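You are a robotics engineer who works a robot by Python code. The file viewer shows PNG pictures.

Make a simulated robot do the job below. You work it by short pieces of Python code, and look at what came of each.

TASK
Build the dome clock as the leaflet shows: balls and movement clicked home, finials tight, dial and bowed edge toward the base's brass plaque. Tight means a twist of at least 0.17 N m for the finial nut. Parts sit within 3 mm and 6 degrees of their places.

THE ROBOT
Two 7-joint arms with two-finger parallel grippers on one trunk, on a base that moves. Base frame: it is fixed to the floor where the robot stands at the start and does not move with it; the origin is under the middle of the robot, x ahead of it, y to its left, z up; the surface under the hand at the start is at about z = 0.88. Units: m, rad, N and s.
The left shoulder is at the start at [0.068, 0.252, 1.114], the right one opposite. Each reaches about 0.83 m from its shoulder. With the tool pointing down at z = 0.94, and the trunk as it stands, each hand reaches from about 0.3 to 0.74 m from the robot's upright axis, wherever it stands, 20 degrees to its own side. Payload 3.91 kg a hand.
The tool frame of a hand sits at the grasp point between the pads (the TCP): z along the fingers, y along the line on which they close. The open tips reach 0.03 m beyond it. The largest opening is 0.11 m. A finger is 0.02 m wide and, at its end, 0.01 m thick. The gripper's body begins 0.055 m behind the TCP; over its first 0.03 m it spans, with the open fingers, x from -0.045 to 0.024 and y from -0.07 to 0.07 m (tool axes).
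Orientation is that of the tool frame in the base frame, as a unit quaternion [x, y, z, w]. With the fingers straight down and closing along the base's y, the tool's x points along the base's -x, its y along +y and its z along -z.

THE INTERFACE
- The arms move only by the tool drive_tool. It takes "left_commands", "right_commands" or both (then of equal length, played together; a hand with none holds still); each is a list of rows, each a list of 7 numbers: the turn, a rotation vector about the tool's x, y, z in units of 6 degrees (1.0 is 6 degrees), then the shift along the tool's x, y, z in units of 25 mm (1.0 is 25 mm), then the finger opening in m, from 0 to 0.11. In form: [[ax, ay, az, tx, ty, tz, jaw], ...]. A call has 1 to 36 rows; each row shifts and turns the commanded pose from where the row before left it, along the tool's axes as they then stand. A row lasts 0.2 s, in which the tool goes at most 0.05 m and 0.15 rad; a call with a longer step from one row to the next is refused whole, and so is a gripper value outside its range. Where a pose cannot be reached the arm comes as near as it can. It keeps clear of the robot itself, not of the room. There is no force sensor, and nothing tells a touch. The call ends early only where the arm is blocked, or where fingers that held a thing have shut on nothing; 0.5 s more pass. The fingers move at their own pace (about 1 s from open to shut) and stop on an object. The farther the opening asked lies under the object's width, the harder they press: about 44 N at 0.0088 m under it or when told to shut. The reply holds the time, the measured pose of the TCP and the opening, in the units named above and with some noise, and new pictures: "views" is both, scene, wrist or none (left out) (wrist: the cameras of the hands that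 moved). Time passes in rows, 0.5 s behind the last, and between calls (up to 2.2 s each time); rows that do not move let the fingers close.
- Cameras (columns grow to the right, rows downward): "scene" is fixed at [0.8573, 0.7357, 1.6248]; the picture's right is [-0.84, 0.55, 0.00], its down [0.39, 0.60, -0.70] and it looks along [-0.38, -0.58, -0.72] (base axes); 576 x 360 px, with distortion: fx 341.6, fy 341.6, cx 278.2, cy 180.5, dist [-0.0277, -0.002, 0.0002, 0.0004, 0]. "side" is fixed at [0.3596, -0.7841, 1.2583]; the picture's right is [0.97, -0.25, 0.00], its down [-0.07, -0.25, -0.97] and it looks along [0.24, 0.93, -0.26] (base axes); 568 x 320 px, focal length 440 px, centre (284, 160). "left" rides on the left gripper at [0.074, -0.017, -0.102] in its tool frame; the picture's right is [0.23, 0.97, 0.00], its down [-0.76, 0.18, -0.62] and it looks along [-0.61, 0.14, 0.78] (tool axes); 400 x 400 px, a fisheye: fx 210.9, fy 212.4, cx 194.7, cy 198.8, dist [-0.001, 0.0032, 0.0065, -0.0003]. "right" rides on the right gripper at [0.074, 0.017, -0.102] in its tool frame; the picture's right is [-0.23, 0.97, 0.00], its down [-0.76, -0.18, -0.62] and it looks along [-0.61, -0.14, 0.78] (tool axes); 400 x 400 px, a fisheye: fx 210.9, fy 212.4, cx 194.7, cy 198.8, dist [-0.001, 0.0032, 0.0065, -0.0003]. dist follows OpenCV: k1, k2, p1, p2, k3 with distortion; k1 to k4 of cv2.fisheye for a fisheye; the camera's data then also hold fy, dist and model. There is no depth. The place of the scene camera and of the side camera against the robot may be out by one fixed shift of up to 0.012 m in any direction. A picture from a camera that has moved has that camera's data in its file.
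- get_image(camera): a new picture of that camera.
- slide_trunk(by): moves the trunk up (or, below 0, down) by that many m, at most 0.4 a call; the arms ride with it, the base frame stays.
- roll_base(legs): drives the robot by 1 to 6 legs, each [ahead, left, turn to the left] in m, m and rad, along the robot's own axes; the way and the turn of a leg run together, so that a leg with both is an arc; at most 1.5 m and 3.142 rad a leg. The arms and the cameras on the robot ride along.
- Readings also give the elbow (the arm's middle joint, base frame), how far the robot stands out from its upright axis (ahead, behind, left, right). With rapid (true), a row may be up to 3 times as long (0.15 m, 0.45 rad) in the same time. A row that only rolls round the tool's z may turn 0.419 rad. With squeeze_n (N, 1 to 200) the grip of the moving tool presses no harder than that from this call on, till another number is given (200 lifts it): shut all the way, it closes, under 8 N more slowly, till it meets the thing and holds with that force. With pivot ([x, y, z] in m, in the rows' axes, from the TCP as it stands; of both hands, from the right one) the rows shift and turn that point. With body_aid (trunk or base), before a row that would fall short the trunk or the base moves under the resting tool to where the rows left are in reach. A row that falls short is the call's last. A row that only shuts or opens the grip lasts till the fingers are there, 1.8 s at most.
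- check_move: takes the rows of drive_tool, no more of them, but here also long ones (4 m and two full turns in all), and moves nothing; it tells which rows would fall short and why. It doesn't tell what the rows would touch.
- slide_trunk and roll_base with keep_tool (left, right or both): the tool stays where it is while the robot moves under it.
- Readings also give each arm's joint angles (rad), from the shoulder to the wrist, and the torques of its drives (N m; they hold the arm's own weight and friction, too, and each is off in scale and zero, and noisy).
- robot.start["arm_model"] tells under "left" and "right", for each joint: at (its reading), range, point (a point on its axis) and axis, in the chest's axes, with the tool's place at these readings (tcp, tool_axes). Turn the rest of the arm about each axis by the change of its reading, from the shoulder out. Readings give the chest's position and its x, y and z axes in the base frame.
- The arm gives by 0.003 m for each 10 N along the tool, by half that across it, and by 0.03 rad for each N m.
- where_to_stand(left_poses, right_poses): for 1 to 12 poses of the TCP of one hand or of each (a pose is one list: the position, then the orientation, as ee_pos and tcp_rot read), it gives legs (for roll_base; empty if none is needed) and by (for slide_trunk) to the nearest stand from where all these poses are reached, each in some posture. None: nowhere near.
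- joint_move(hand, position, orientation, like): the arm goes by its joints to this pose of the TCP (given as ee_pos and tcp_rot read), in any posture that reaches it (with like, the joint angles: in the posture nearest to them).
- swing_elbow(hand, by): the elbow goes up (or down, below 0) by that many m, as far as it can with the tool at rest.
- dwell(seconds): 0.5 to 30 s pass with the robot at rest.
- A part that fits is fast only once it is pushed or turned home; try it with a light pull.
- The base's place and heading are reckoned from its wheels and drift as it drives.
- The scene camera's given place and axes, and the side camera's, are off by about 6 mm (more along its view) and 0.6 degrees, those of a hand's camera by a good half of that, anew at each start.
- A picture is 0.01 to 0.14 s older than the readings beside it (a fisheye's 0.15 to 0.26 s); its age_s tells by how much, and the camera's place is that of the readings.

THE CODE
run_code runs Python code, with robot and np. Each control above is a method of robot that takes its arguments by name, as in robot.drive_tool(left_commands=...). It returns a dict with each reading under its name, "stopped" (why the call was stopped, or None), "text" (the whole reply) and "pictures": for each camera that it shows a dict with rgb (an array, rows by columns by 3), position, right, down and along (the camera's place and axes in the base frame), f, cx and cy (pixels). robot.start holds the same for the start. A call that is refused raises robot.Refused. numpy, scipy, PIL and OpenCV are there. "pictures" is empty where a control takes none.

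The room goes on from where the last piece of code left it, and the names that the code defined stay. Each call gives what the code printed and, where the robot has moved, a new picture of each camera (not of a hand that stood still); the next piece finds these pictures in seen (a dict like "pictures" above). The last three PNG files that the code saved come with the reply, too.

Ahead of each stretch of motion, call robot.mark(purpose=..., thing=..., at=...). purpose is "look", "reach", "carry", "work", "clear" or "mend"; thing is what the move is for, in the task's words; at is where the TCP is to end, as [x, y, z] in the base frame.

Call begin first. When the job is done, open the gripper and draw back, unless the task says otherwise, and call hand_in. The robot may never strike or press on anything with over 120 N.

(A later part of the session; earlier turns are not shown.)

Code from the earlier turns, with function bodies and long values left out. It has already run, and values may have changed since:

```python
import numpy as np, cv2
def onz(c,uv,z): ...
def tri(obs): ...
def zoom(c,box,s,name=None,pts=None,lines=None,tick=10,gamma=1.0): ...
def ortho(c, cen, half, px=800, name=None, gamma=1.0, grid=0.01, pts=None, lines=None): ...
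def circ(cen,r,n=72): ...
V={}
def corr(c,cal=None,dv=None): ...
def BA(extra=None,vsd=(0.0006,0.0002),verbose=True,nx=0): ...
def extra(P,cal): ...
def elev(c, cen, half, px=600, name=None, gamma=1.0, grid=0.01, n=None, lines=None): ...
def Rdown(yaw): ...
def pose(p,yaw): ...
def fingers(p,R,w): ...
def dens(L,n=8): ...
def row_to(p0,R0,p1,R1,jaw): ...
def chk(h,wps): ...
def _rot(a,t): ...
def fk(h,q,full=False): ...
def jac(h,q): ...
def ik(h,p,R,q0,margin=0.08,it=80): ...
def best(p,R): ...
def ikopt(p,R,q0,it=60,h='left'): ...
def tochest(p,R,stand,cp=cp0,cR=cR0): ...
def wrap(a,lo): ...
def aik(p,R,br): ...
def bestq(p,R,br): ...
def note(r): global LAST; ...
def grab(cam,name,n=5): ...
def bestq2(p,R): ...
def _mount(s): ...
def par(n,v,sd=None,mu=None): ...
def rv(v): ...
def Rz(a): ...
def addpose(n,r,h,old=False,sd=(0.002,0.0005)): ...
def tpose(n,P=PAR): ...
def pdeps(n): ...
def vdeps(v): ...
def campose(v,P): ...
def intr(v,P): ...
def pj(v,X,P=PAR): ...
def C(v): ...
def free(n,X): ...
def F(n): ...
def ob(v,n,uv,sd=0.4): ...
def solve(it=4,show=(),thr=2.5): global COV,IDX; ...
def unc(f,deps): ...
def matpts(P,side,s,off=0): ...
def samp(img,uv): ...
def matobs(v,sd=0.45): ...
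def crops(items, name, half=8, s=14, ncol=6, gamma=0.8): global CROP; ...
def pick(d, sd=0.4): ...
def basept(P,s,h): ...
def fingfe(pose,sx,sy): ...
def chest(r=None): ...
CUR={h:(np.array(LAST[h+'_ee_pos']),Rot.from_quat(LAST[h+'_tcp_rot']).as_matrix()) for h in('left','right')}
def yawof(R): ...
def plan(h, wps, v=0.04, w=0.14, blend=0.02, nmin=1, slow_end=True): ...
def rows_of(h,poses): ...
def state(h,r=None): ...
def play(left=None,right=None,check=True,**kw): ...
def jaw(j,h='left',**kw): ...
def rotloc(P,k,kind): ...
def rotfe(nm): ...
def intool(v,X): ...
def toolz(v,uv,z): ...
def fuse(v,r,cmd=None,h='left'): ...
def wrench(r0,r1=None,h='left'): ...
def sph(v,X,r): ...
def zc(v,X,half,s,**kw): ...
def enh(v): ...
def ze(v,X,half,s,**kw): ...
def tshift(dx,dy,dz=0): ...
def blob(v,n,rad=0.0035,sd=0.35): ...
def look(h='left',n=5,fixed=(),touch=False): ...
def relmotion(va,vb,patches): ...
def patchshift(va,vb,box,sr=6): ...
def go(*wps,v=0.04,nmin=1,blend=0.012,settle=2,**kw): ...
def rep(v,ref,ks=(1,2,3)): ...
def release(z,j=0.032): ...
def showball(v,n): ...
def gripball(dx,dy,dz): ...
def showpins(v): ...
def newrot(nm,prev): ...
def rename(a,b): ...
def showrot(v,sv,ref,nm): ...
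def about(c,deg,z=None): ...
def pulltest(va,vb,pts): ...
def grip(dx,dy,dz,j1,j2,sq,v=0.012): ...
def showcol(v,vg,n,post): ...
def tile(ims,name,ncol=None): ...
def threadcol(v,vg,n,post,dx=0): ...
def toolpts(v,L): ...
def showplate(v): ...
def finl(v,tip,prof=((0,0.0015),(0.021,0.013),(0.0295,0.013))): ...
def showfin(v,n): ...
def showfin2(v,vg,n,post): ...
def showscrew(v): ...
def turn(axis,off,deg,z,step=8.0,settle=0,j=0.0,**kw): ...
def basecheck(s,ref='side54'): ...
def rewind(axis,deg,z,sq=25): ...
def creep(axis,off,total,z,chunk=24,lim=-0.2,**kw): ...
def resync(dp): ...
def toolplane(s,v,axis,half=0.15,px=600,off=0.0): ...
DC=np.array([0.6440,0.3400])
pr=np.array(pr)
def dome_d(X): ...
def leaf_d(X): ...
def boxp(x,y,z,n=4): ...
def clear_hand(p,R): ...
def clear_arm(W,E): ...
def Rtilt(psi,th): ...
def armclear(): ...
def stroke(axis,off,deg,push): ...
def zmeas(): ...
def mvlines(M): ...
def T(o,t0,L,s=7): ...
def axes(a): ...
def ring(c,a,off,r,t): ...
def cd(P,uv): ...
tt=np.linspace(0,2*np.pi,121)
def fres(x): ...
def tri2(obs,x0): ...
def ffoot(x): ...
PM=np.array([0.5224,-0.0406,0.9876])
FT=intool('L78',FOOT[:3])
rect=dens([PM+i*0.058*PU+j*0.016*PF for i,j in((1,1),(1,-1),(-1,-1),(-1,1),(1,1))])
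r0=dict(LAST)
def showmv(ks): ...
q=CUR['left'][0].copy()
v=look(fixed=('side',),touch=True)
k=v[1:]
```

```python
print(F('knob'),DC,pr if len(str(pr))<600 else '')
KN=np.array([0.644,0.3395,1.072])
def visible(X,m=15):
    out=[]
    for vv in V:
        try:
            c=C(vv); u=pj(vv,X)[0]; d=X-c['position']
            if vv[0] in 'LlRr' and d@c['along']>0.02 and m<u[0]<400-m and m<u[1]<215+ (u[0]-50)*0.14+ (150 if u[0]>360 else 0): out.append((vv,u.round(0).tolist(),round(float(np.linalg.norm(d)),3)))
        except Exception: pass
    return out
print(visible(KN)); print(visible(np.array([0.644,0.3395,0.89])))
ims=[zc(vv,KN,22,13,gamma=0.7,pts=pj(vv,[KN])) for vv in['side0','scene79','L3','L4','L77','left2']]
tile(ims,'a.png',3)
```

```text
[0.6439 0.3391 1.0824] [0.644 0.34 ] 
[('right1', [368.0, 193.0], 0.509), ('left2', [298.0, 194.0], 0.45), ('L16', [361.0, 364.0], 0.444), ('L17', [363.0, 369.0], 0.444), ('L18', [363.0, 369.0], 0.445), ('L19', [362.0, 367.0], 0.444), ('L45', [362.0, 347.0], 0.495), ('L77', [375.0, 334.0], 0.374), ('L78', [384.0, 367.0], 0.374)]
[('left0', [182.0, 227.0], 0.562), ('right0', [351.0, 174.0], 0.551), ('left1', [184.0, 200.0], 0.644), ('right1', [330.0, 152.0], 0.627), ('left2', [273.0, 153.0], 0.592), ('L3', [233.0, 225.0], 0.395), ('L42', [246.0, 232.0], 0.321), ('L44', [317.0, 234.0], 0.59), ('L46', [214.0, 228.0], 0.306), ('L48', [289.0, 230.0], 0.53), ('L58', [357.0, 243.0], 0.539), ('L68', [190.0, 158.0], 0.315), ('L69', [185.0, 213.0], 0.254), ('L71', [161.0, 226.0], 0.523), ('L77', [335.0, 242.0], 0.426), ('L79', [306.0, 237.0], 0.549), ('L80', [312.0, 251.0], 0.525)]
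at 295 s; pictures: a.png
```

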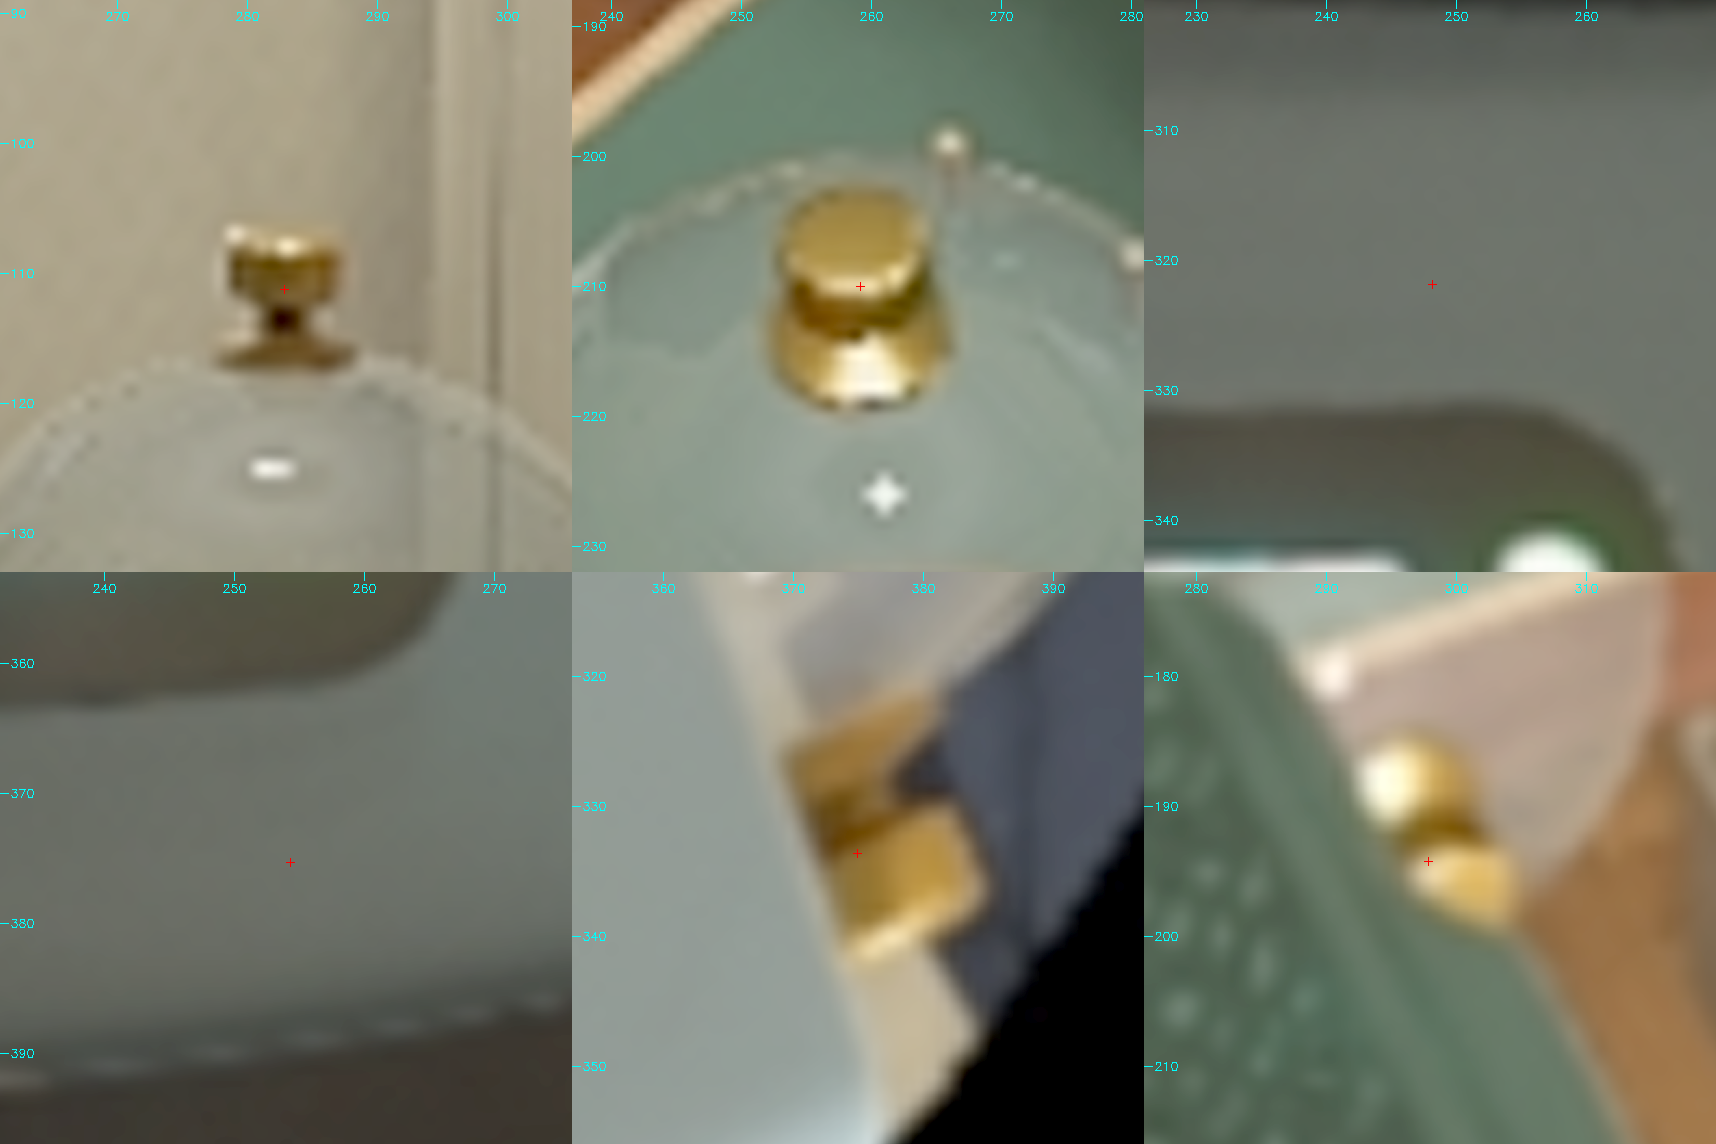

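```python
def cz(c,z,r): return circ(np.array([c[0],c[1],z]),r)
DR=np.array([0.644,0.3395,0.889])
ims=[zc(vv,DR,75,6,gamma=0.7,lines=[pj(vv,cz(DR,0.8885,0.075))]) for vv in['L68','L69']]+[zc(vv,DR,75,6,gamma=0.7) for vv in['L68','L69']]
tile(ims,'a.png',2)
Bc=np.array([0.5220,-0.0404,0.905])
ims=[zoom(V['side79'],(215,205,325,275),8,gamma=0.7,lines=[pj('side79',cz(Bc,0.9101,0.068)),pj('side79',cz(Bc,0.904,0.083))]),zoom(V['side79'],(215,205,325,275),8,gamma=0.7),
     zoom(V['scene79'],(198,122,268,180),12,gamma=0.7,lines=[pj('scene79',cz(Bc,0.9101,0.068)),pj('scene79',cz(Bc,0.904,0.083))]),zoom(V['scene79'],(198,122,268,180),12,gamma=0.7)]
tile(ims,'b.png',2)
print(visible(Bc))
```

```text
[('left0', [41.0, 167.0], 0.567), ('right0', [180.0, 158.0], 0.378), ('left1', [62.0, 146.0], 0.645), ('right1', [183.0, 135.0], 0.478), ('left2', [122.0, 128.0], 0.541), ('right2', [259.0, 86.0], 0.466), ('L3', [23.0, 133.0], 0.378), ('R5', [336.0, 166.0], 0.424), ('L7', [199.0, 130.0], 0.213), ('L8', [198.0, 137.0], 0.195), ('L9', [198.0, 143.0], 0.183), ('L10', [198.0, 148.0], 0.172), ('L11', [21.0, 156.0], 0.234), ('L14', [203.0, 110.0], 0.196), ('L15', [203.0, 111.0], 0.194), ('L16', [206.0, 124.0], 0.163), ('L17', [206.0, 129.0], 0.153), ('L18', [207.0, 130.0], 0.153), ('L19', [206.0, 127.0], 0.157), ('L22', [204.0, 110.0], 0.194), ('L23', [207.0, 120.0], 0.162), ('L24', [209.0, 126.0], 0.153), ('L25', [208.0, 124.0], 0.156), ('L28', [192.0, 157.0], 0.21), ('L29', [191.0, 172.0], 0.183), ('L30', [192.0, 180.0], 0.174), ('L31', [193.0, 179.0], 0.175), ('L32', [192.0, 177.0], 0.178), ('L33', [192.0, 181.0], 0.174), ('L34', [192.0, 178.0], 0.177), ('L37', [192.0, 159.0], 0.207), ('L38', [193.0, 174.0], 0.182), ('L39', [192.0, 181.0], 0.174), ('L40', [193.0, 180.0], 0.175), ('L41',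 [192.0, 176.0], 0.18), ('L44', [228.0, 113.0], 0.321), ('L45', [246.0, 147.0], 0.21), ('L48', [164.0, 98.0], 0.316), ('L49', [148.0, 126.0], 0.2), ('L52', [206.0, 123.0], 0.244), ('L53', [207.0, 130.0], 0.221), ('L56', [211.0, 147.0], 0.282), ('L57', [213.0, 160.0], 0.248), ('L58', [242.0, 127.0], 0.235), ('L59', [152.0, 126.0], 0.233), ('L60', [185.0, 162.0], 0.246), ('L61', [166.0, 91.0], 0.221), ('L62', [185.0, 162.0], 0.246), ('L63', [178.0, 160.0], 0.246), ('L64', [212.0, 162.0], 0.247), ('L65', [179.0, 161.0], 0.245), ('L66', [158.0, 102.0], 0.222), ('L67', [154.0, 110.0], 0.225), ('L71', [185.0, 53.0], 0.24), ('L72', [183.0, 62.0], 0.206), ('L73', [178.0, 84.0], 0.219), ('L74', [178.0, 84.0], 0.219), ('L75', [179.0, 84.0], 0.22), ('L76', [218.0, 158.0], 0.247), ('L79', [197.0, 107.0], 0.299), ('L80', [197.0, 115.0], 0.257), ('L81', [198.0, 118.0], 0.248), ('L82', [198.0, 118.0], 0.248), ('L83', [198.0, 118.0], 0.248), ('L84', [198.0, 118.0], 0.248)]
at 295 s; pictures: a.png, b.png
```

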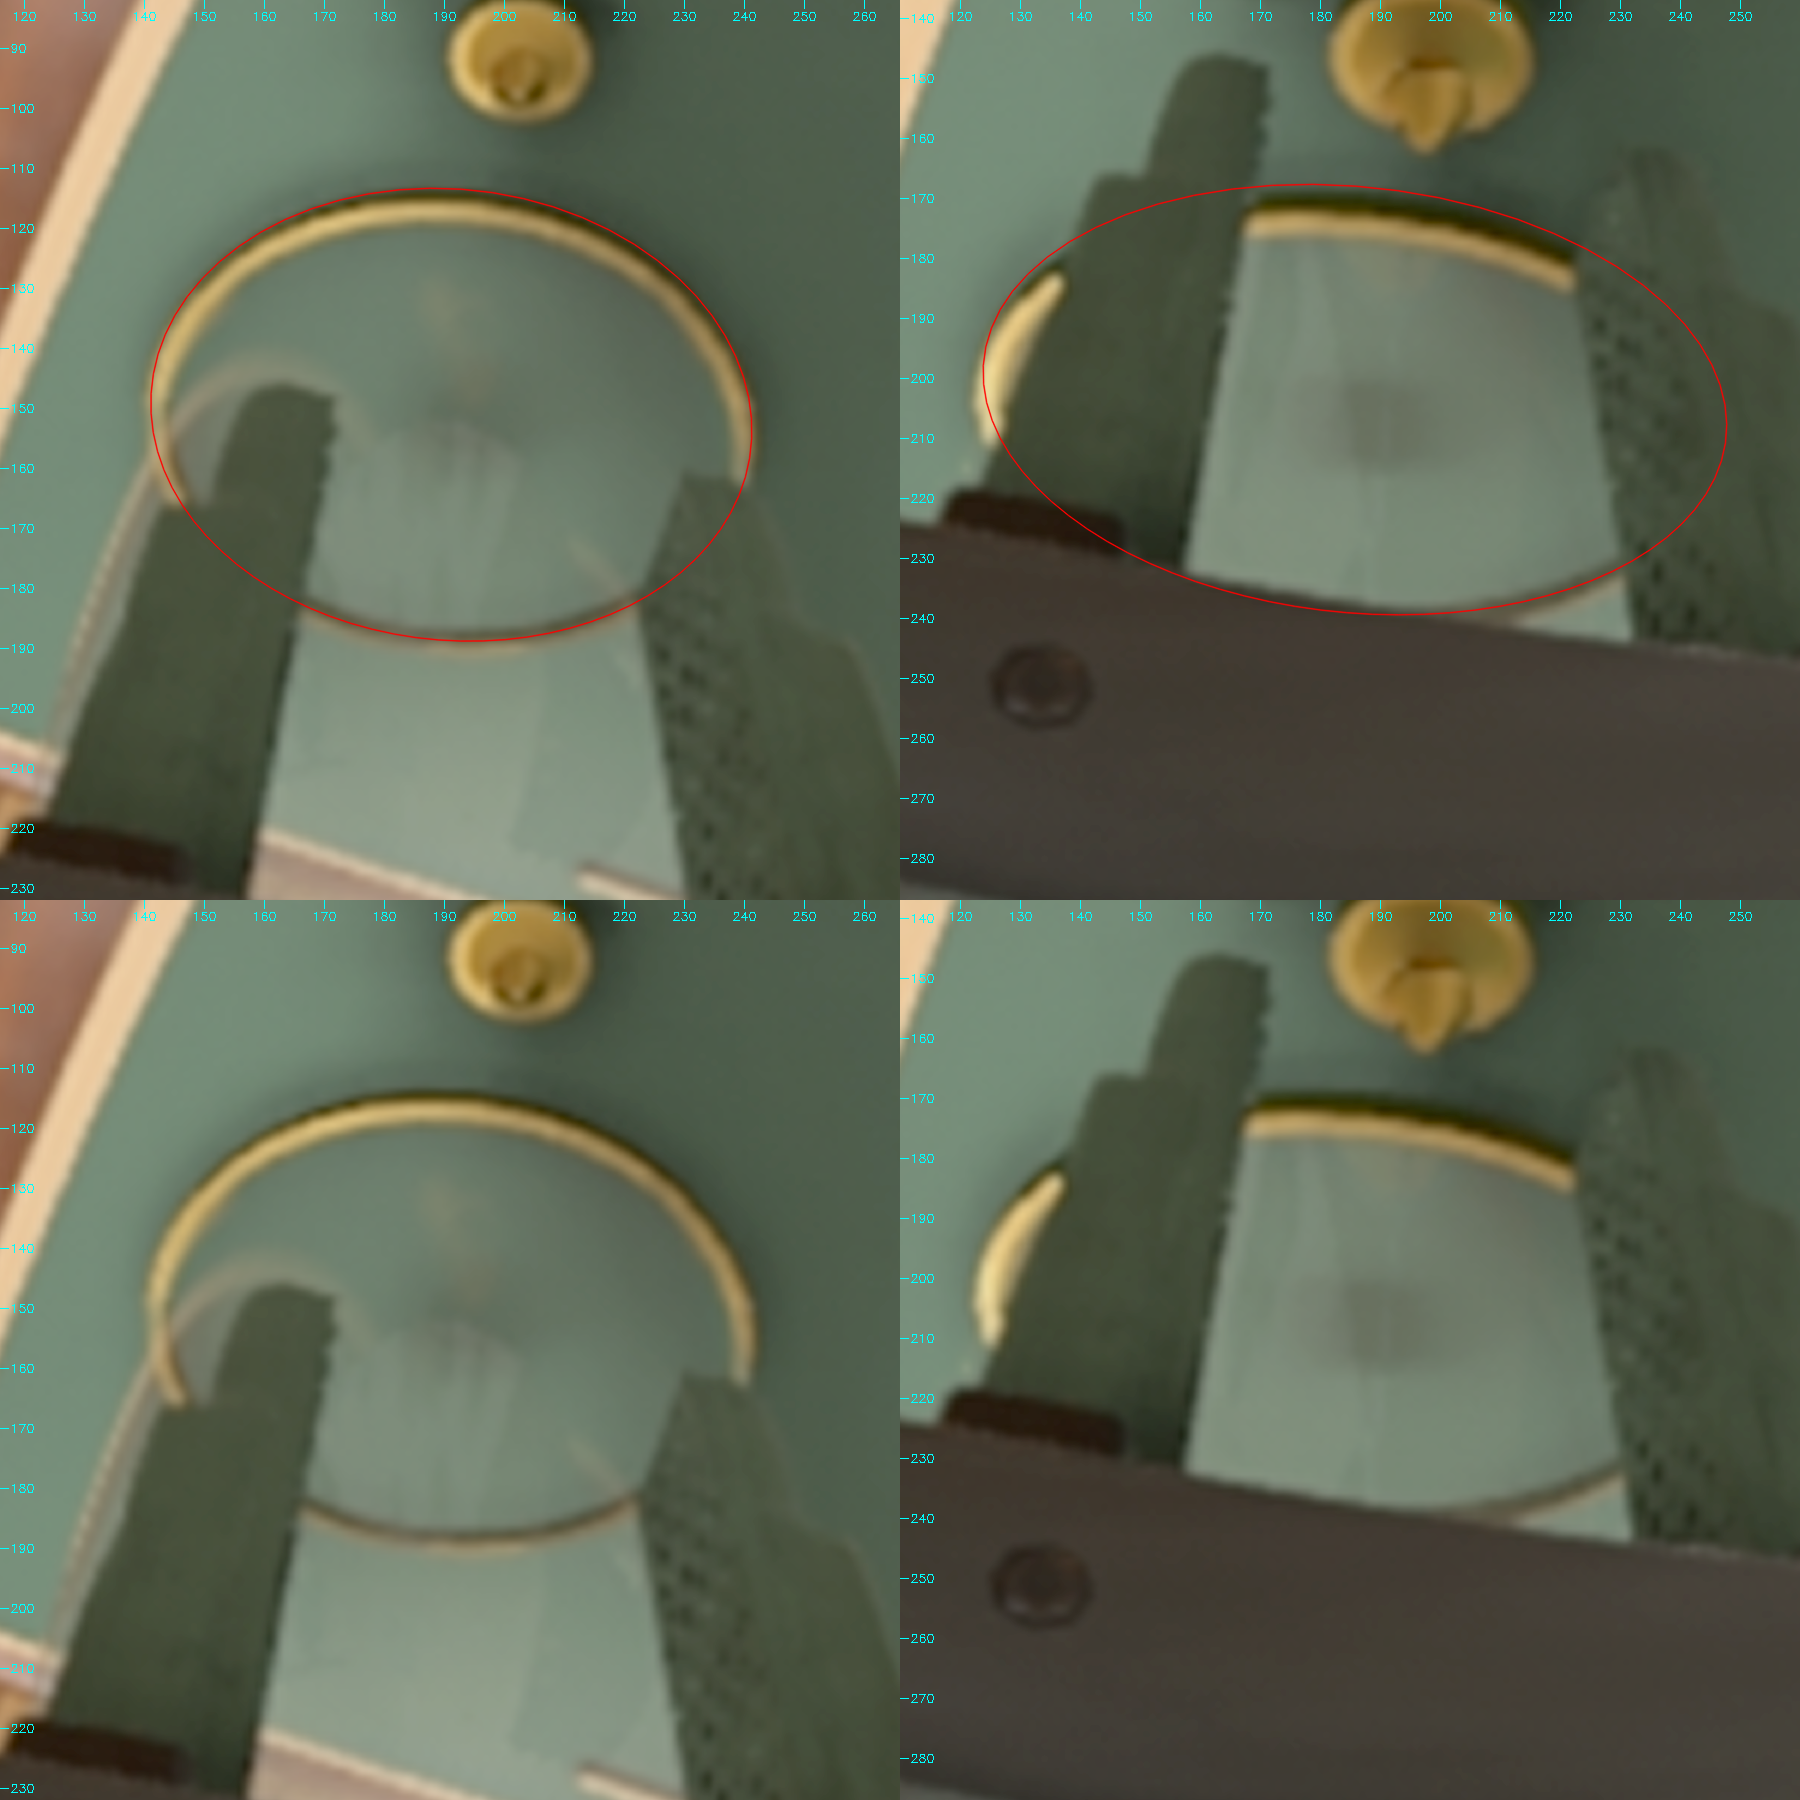

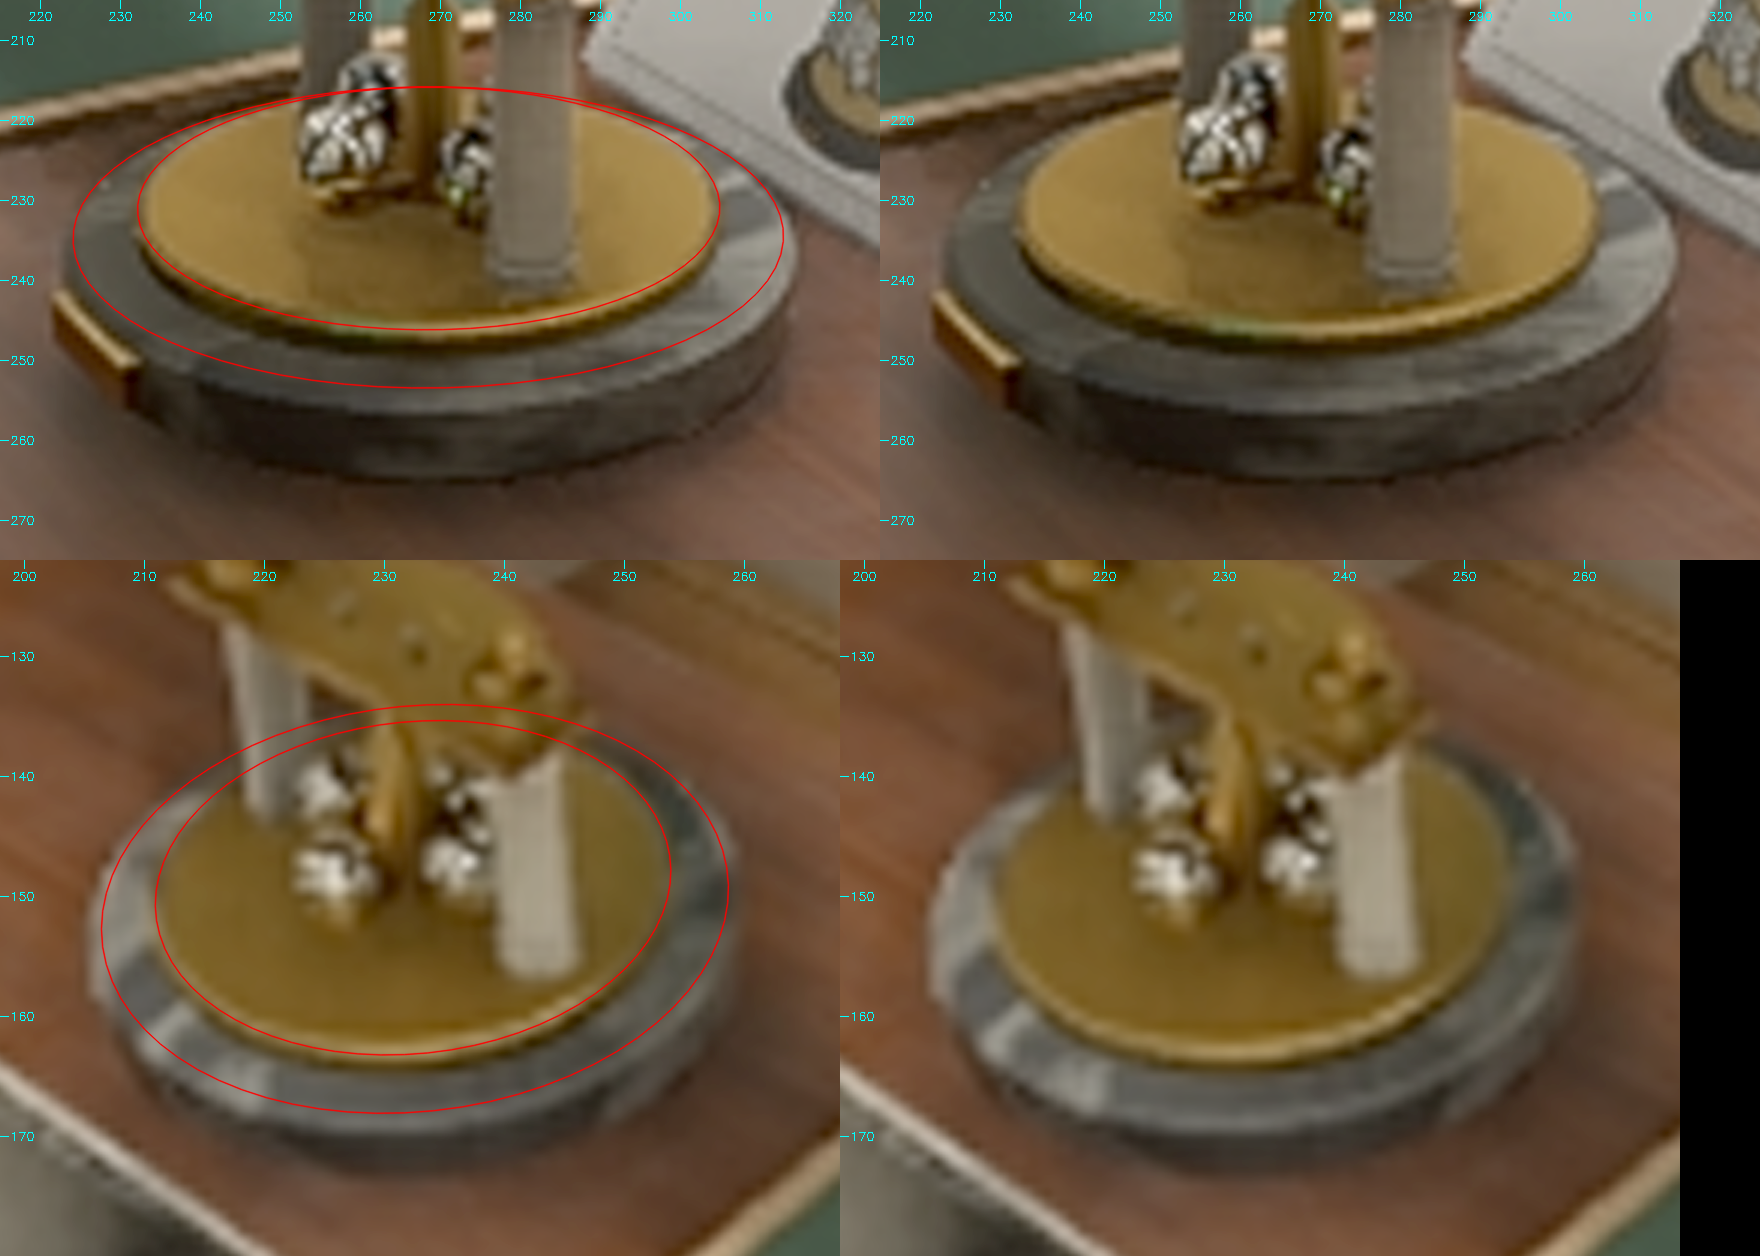

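```python
p,R=CUR['left']; q=np.array([p[0]-0.0002,p[1]-0.0004,1.0432])
robot.mark(purpose='clear',thing='movement',at=[float(q[0]),float(q[1]),1.095])
play(left=[(q,R,0.0),(q,R,0.0),(q,R,0.063)]+[(q+[0,0,dz],R,0.063) for dz in(0.008,0.028,0.052)])
KG=np.array([0.644,0.3395,1.092])
robot.mark(purpose='reach',thing='dome',at=[float(x) for x in KG])
go(((0.545,0.03,1.128),16,0.06),((KG[0]+0.001,KG[1],1.128),16,0.046),v=0.045,blend=0.03)
v=look(fixed=('side','scene')); k=v[1:]; grab('side','side'+k,8)
print('dial',patchshift('side81','side'+k,(257,162,268,184)),'plate',patchshift('side81','side'+k,(274,188,292,205)))
def domel(c,z0=0.8885): return [cz(c,z0,0.075),cz(c,z0+0.1935,0.0115),cz(c,z0+0.1675,0.015)]
tile([zoom(V[v],(120,30,280,190),6,gamma=0.7,lines=[pj(v,l) for l in domel(KG)])[:,:940],zoom(V[v],(120,30,280,190),6,gamma=0.7)[:,:940]],'a.png')
tile([zc('side'+k,PM+[0,0,-0.01],55,8,gamma=0.7),zc('scene'+k,PM+[0,0,-0.01],44,10,gamma=0.7)],'b.png')
```

```text
t 296.5 6 rows left p [ 524.8  -40.9 1095.1] err [-0.6 -0.5 -0.1] rot err(mrad) [-2.  2.  1.] yaw 16.2 w 63.0 q [ 2.02  0.61 -1.7   1.84  1.74 -1.52  1.84] tau [16.16 -0.24 10.4  -1.92  0.09 -0.07  0.  ]
t 299.2 13 rows left p [ 642.4  339.3 1128.2] err [-2.6 -0.2  0.2] rot err(mrad) [-2. -2. -0.] yaw 16.0 w 47.0 q [ 2.09  1.35 -1.67  1.55  1.63 -1.75  0.83] tau [10.14 -3.06 10.06 -1.22  0.03  0.02 -0.01]
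L85 mat pts 41 [] fit-cmd mm [-2.2 -1.1 -0.3] mrad [-2.8 -0.1  0.6]
dial (array([-0.25,  0.3 ]), 0.572) plate (array([-0.4,  0.1]), 0.539)
at 299 s; pictures: scene, left, side, a.png, b.png
```

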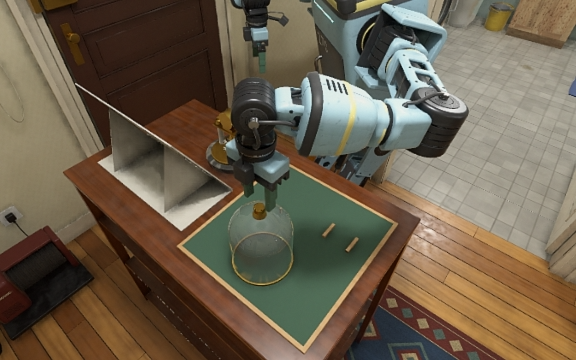

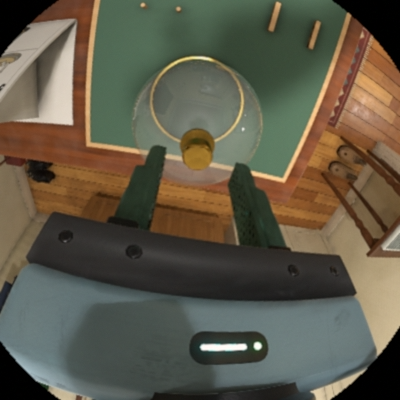

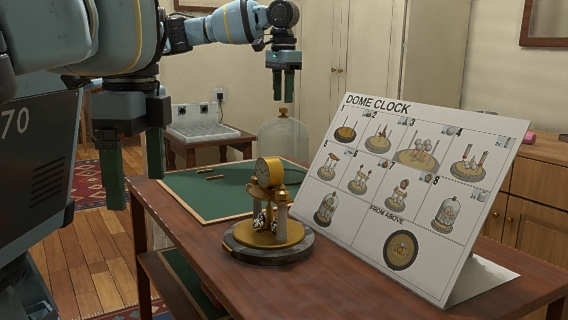

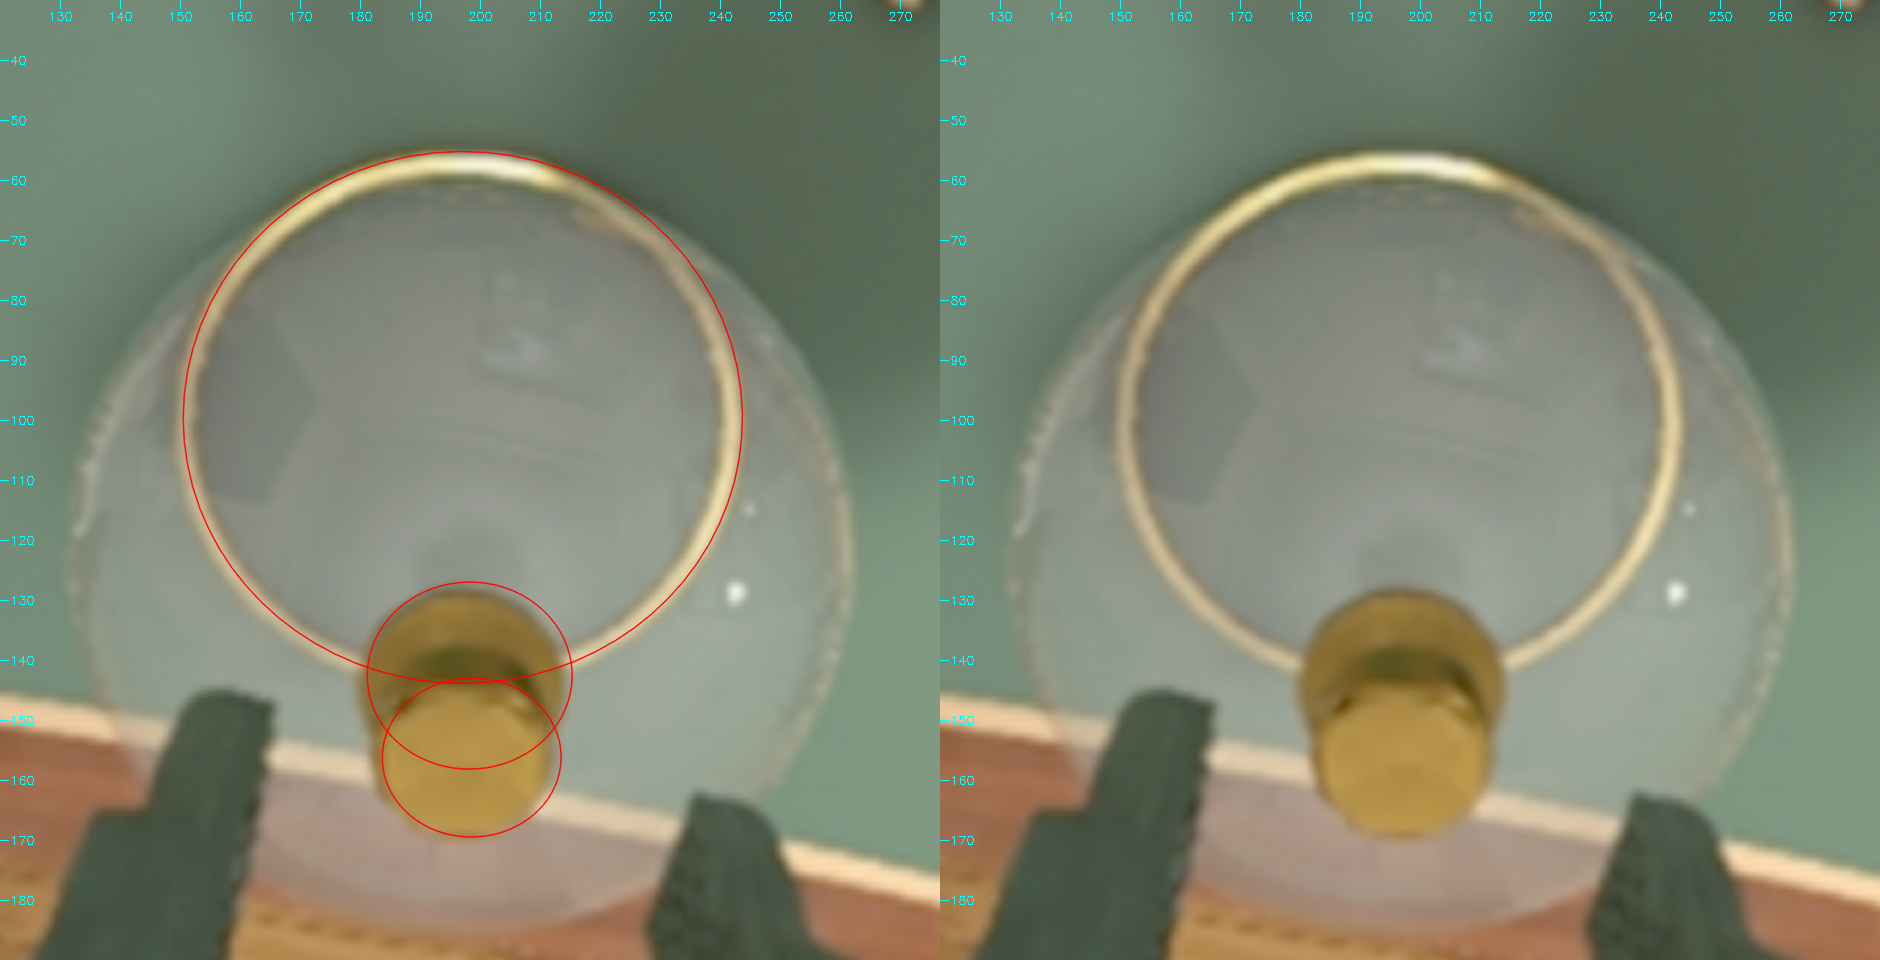

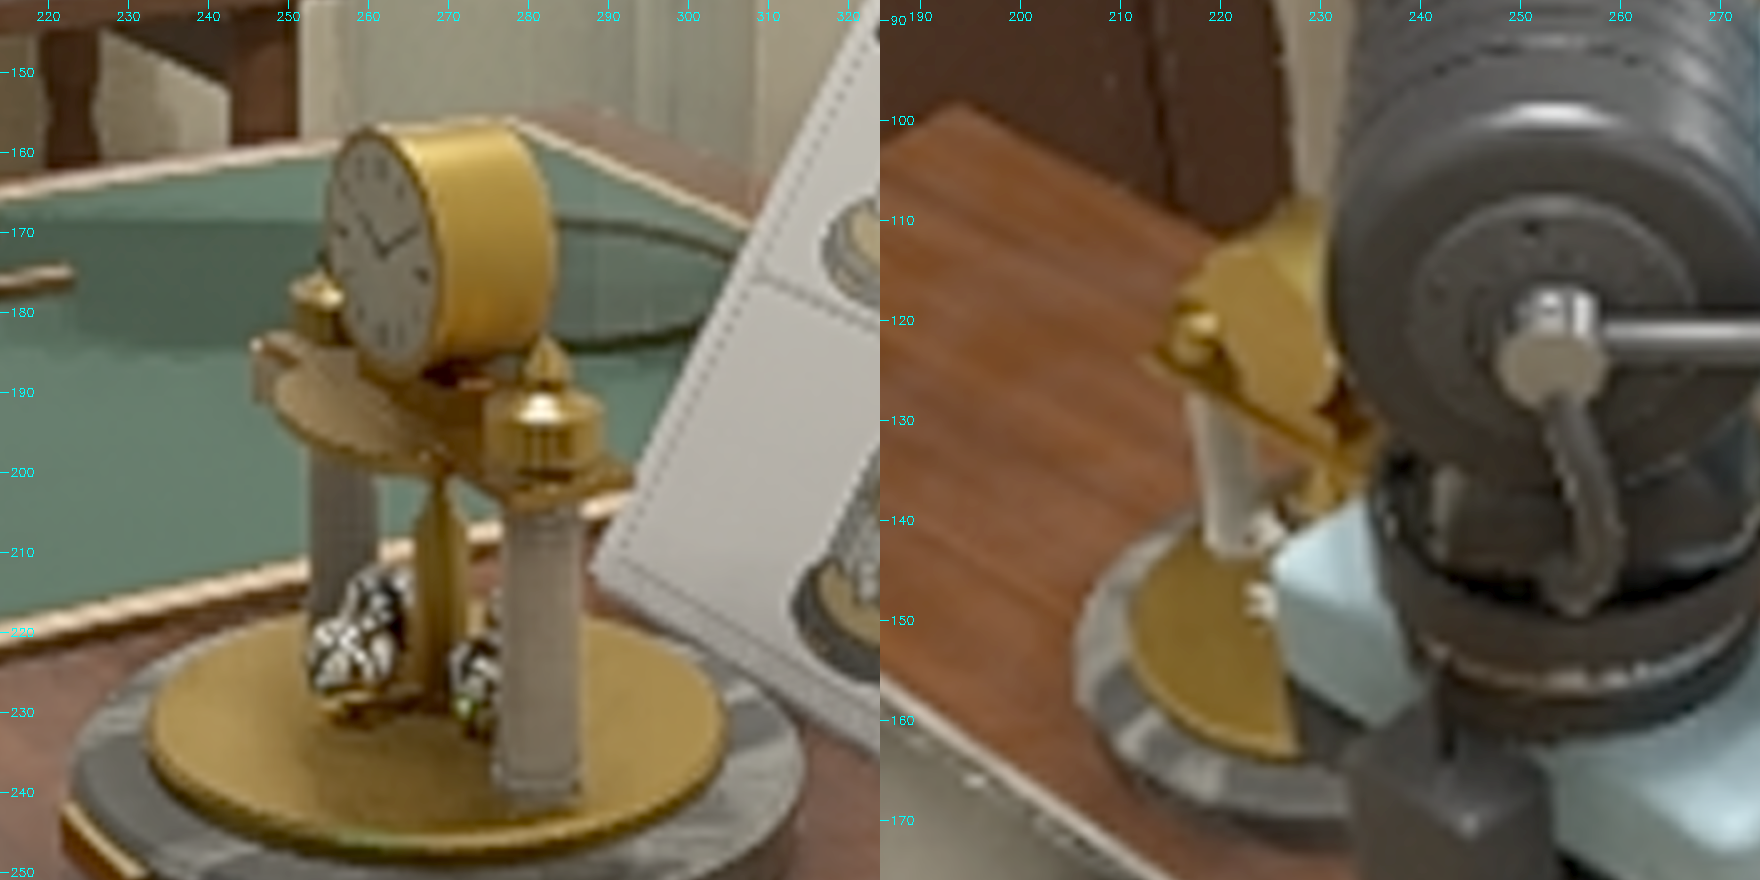

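```python
v='L85'
u0=pj(v,cz(KG,1.082,0.0115)); uc=(u0.max(0)+u0.min(0))/2
ua=pj(v,[KG[0],KG[1],1.082])[0]+np.array([196.9,156.6])-uc
K=np.ravel(onz(C(v),ua,1.082)); kt=intool(v,K); print(K,kt)
assert np.abs(kt[:2]).max()<0.004
dz=tpose(v)[0][2]-1.092
grip(kt[0],kt[1],dz,0.036,0.030,44,v=0.015)
rD=dict(LAST)
v=look(fixed=('side','scene')); k=v[1:]
print(intool(v,K))
tile([zoom(V[v],(120,35,277,215),6,gamma=0.7,lines=[pj(v,l) for l in domel(K)]),zc('side'+k,K,30,15,gamma=0.7)],'a.png')
```

```text
[0.645  0.3386 1.082 ] [-0.0021 -0.0003  0.0457]
t 301.2 6 rows left p [ 644.5  338.9 1091.8] err [-2.6 -0.9 -0.5] rot err(mrad) [ 0. -2. -2.] yaw 15.9 w 22.9 q [ 2.02  1.36 -1.69  1.56  1.61 -1.66  0.82] tau [10.3  -1.92 10.4  -1.3   0.09  0.   -0.04]
L86 mat pts 38 [] fit-cmd mm [-1.7 -0.4 -0.4] mrad [-0.  -0.2 -0.9]
[ 0.0007 -0.0006  0.0099]
at 301 s; pictures: scene, left, side, a.png
```

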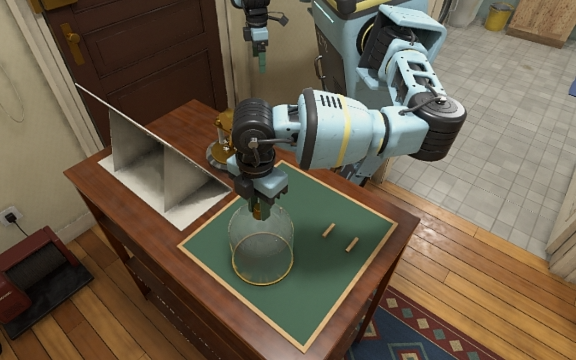

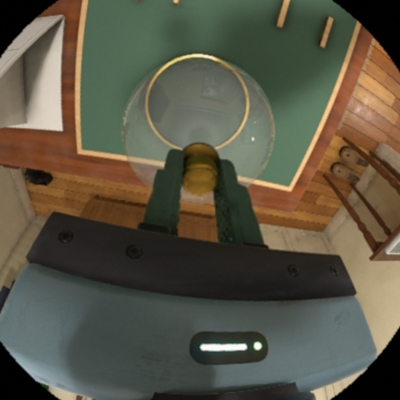

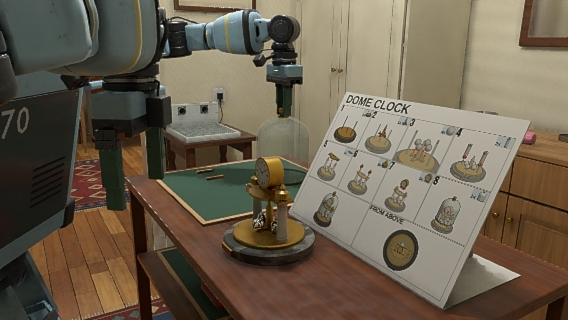

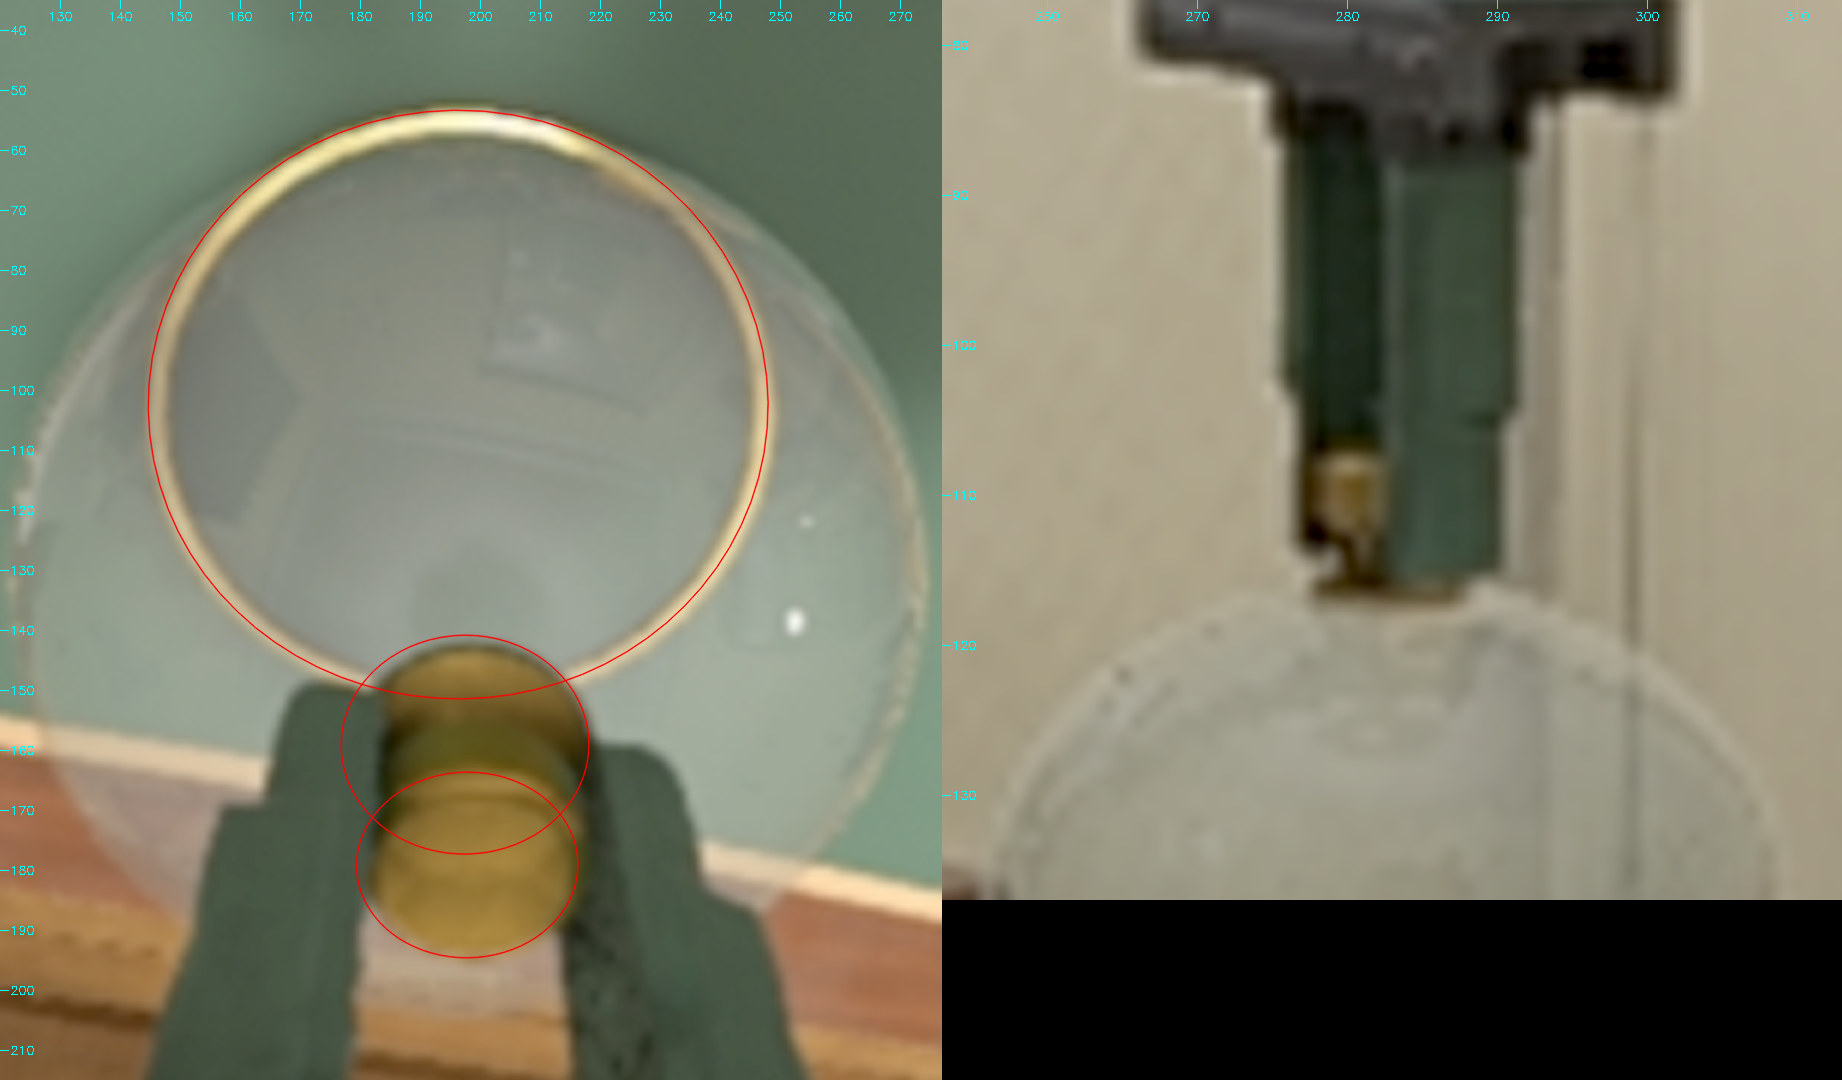

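```python
tgt=np.array([0.5222,-0.0404,0.905+0.2034])
robot.mark(purpose='carry',thing='dome',at=[float(x) for x in tgt])
p=CUR['left'][0].copy()
wps=[((0.625,0.315,1.21),16,0.0),((0.575,0.215,1.275),16,0.0),((0.545,0.12,1.282),16,0.0),((tgt[0]+0.0012,tgt[1]+0.0003,1.280),16,0.0,0.035)]
DP=np.vstack([cz((0,0),z,0.076) for z in np.linspace(-0.2034,-0.08,8)])
CK=np.vstack([ring(PM+[0,0,0.0372],np.radians(196),o,0.029,tt) for o in(-0.015,0,0.015)]+[cz(F(n),1.016,0.013) for n in('pLt','pRt')]+[rect])
from scipy.spatial import cKDTree
go(((p[0],p[1],1.115),None,0.0),v=0.012,settle=0)
grab('left','tmp',2); sh=patchshift('L86','tmp',(178,140,222,198)); sh2=patchshift('L86','tmp',(165,48,230,72)); print(sh,sh2,wrench(rD))
assert np.abs(sh[0]).max()<1.5 and LAST['left_gripper_width']>0.02
P=plan('left',wps,v=0.04,blend=0.04)
cl=[(round(float(leaf_d(DP+a_).min()),3),round(float(cKDTree(CK).query(DP+a_)[0].min()),3)) for a_,b,j in P]; print(cl)
assert min(c[0] for c in cl)>0.03 and min(c[1] for c in cl)>0.018
go(*wps,v=0.04,blend=0.04)
v=look(fixed=('side','scene')); k=v[1:]
print(patchshift('L86',v,(178,140,222,198)))
rim=lambda vv,o=(0,0): toolpts(vv,cz(o,0.2034,0.075))
tile([zoom(V[v],(120,35,277,200),6,gamma=0.7,lines=[pj(v,rim(v)),pj(v,cz(Bc,0.9101,0.068))]),zc('side'+k,tpose(v)[0]-[0,0,0.2],55,8,gamma=0.7,lines=[pj('side'+k,rim(v))])],'a.png')
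```

```text
t 302.1 3 rows left p [ 644.8  340.6 1114.9] err [-2.3  0.8 -0.1] rot err(mrad) [ 0.  0. -0.] yaw 16.0 w 22.9 q [ 2.05  1.35 -1.66  1.55  1.62 -1.72  0.82] tau [11.11 -2.9  11.43 -1.44  0.16  0.06 -0.06]
(array([0.05, 0.  ]), 0.993) (array([0., 0.]), 0.997) [ 0.2 -0.5  2.7]
[(0.14, 0.261), (0.132, 0.249), (0.12, 0.231), (0.101, 0.207), (0.082, 0.176), (0.071, 0.146), (0.064, 0.116), (0.064, 0.087), (0.07, 0.063), (0.08, 0.037), (0.092, 0.024), (0.104, 0.027), (0.117, 0.047), (0.122, 0.059)]
t 305.4 16 rows left p [ 522.7  -40.4 1280.4] err [-0.7 -0.3  0.4] rot err(mrad) [-2. -0. -0.] yaw 16.0 w 22.9 q [ 2.4   0.53 -1.69  1.6   2.09 -1.74  1.71] tau [15.74  0.07 10.18 -4.02  0.15 -0.03 -0.09]
L87 mat pts 38 [] fit-cmd mm [-1.4 -0.4  0.3] mrad [0.8 0.9 0.7]
(array([0.15, 0.2 ]), 0.961)
at 305 s; pictures: scene, left, side, a.png
```

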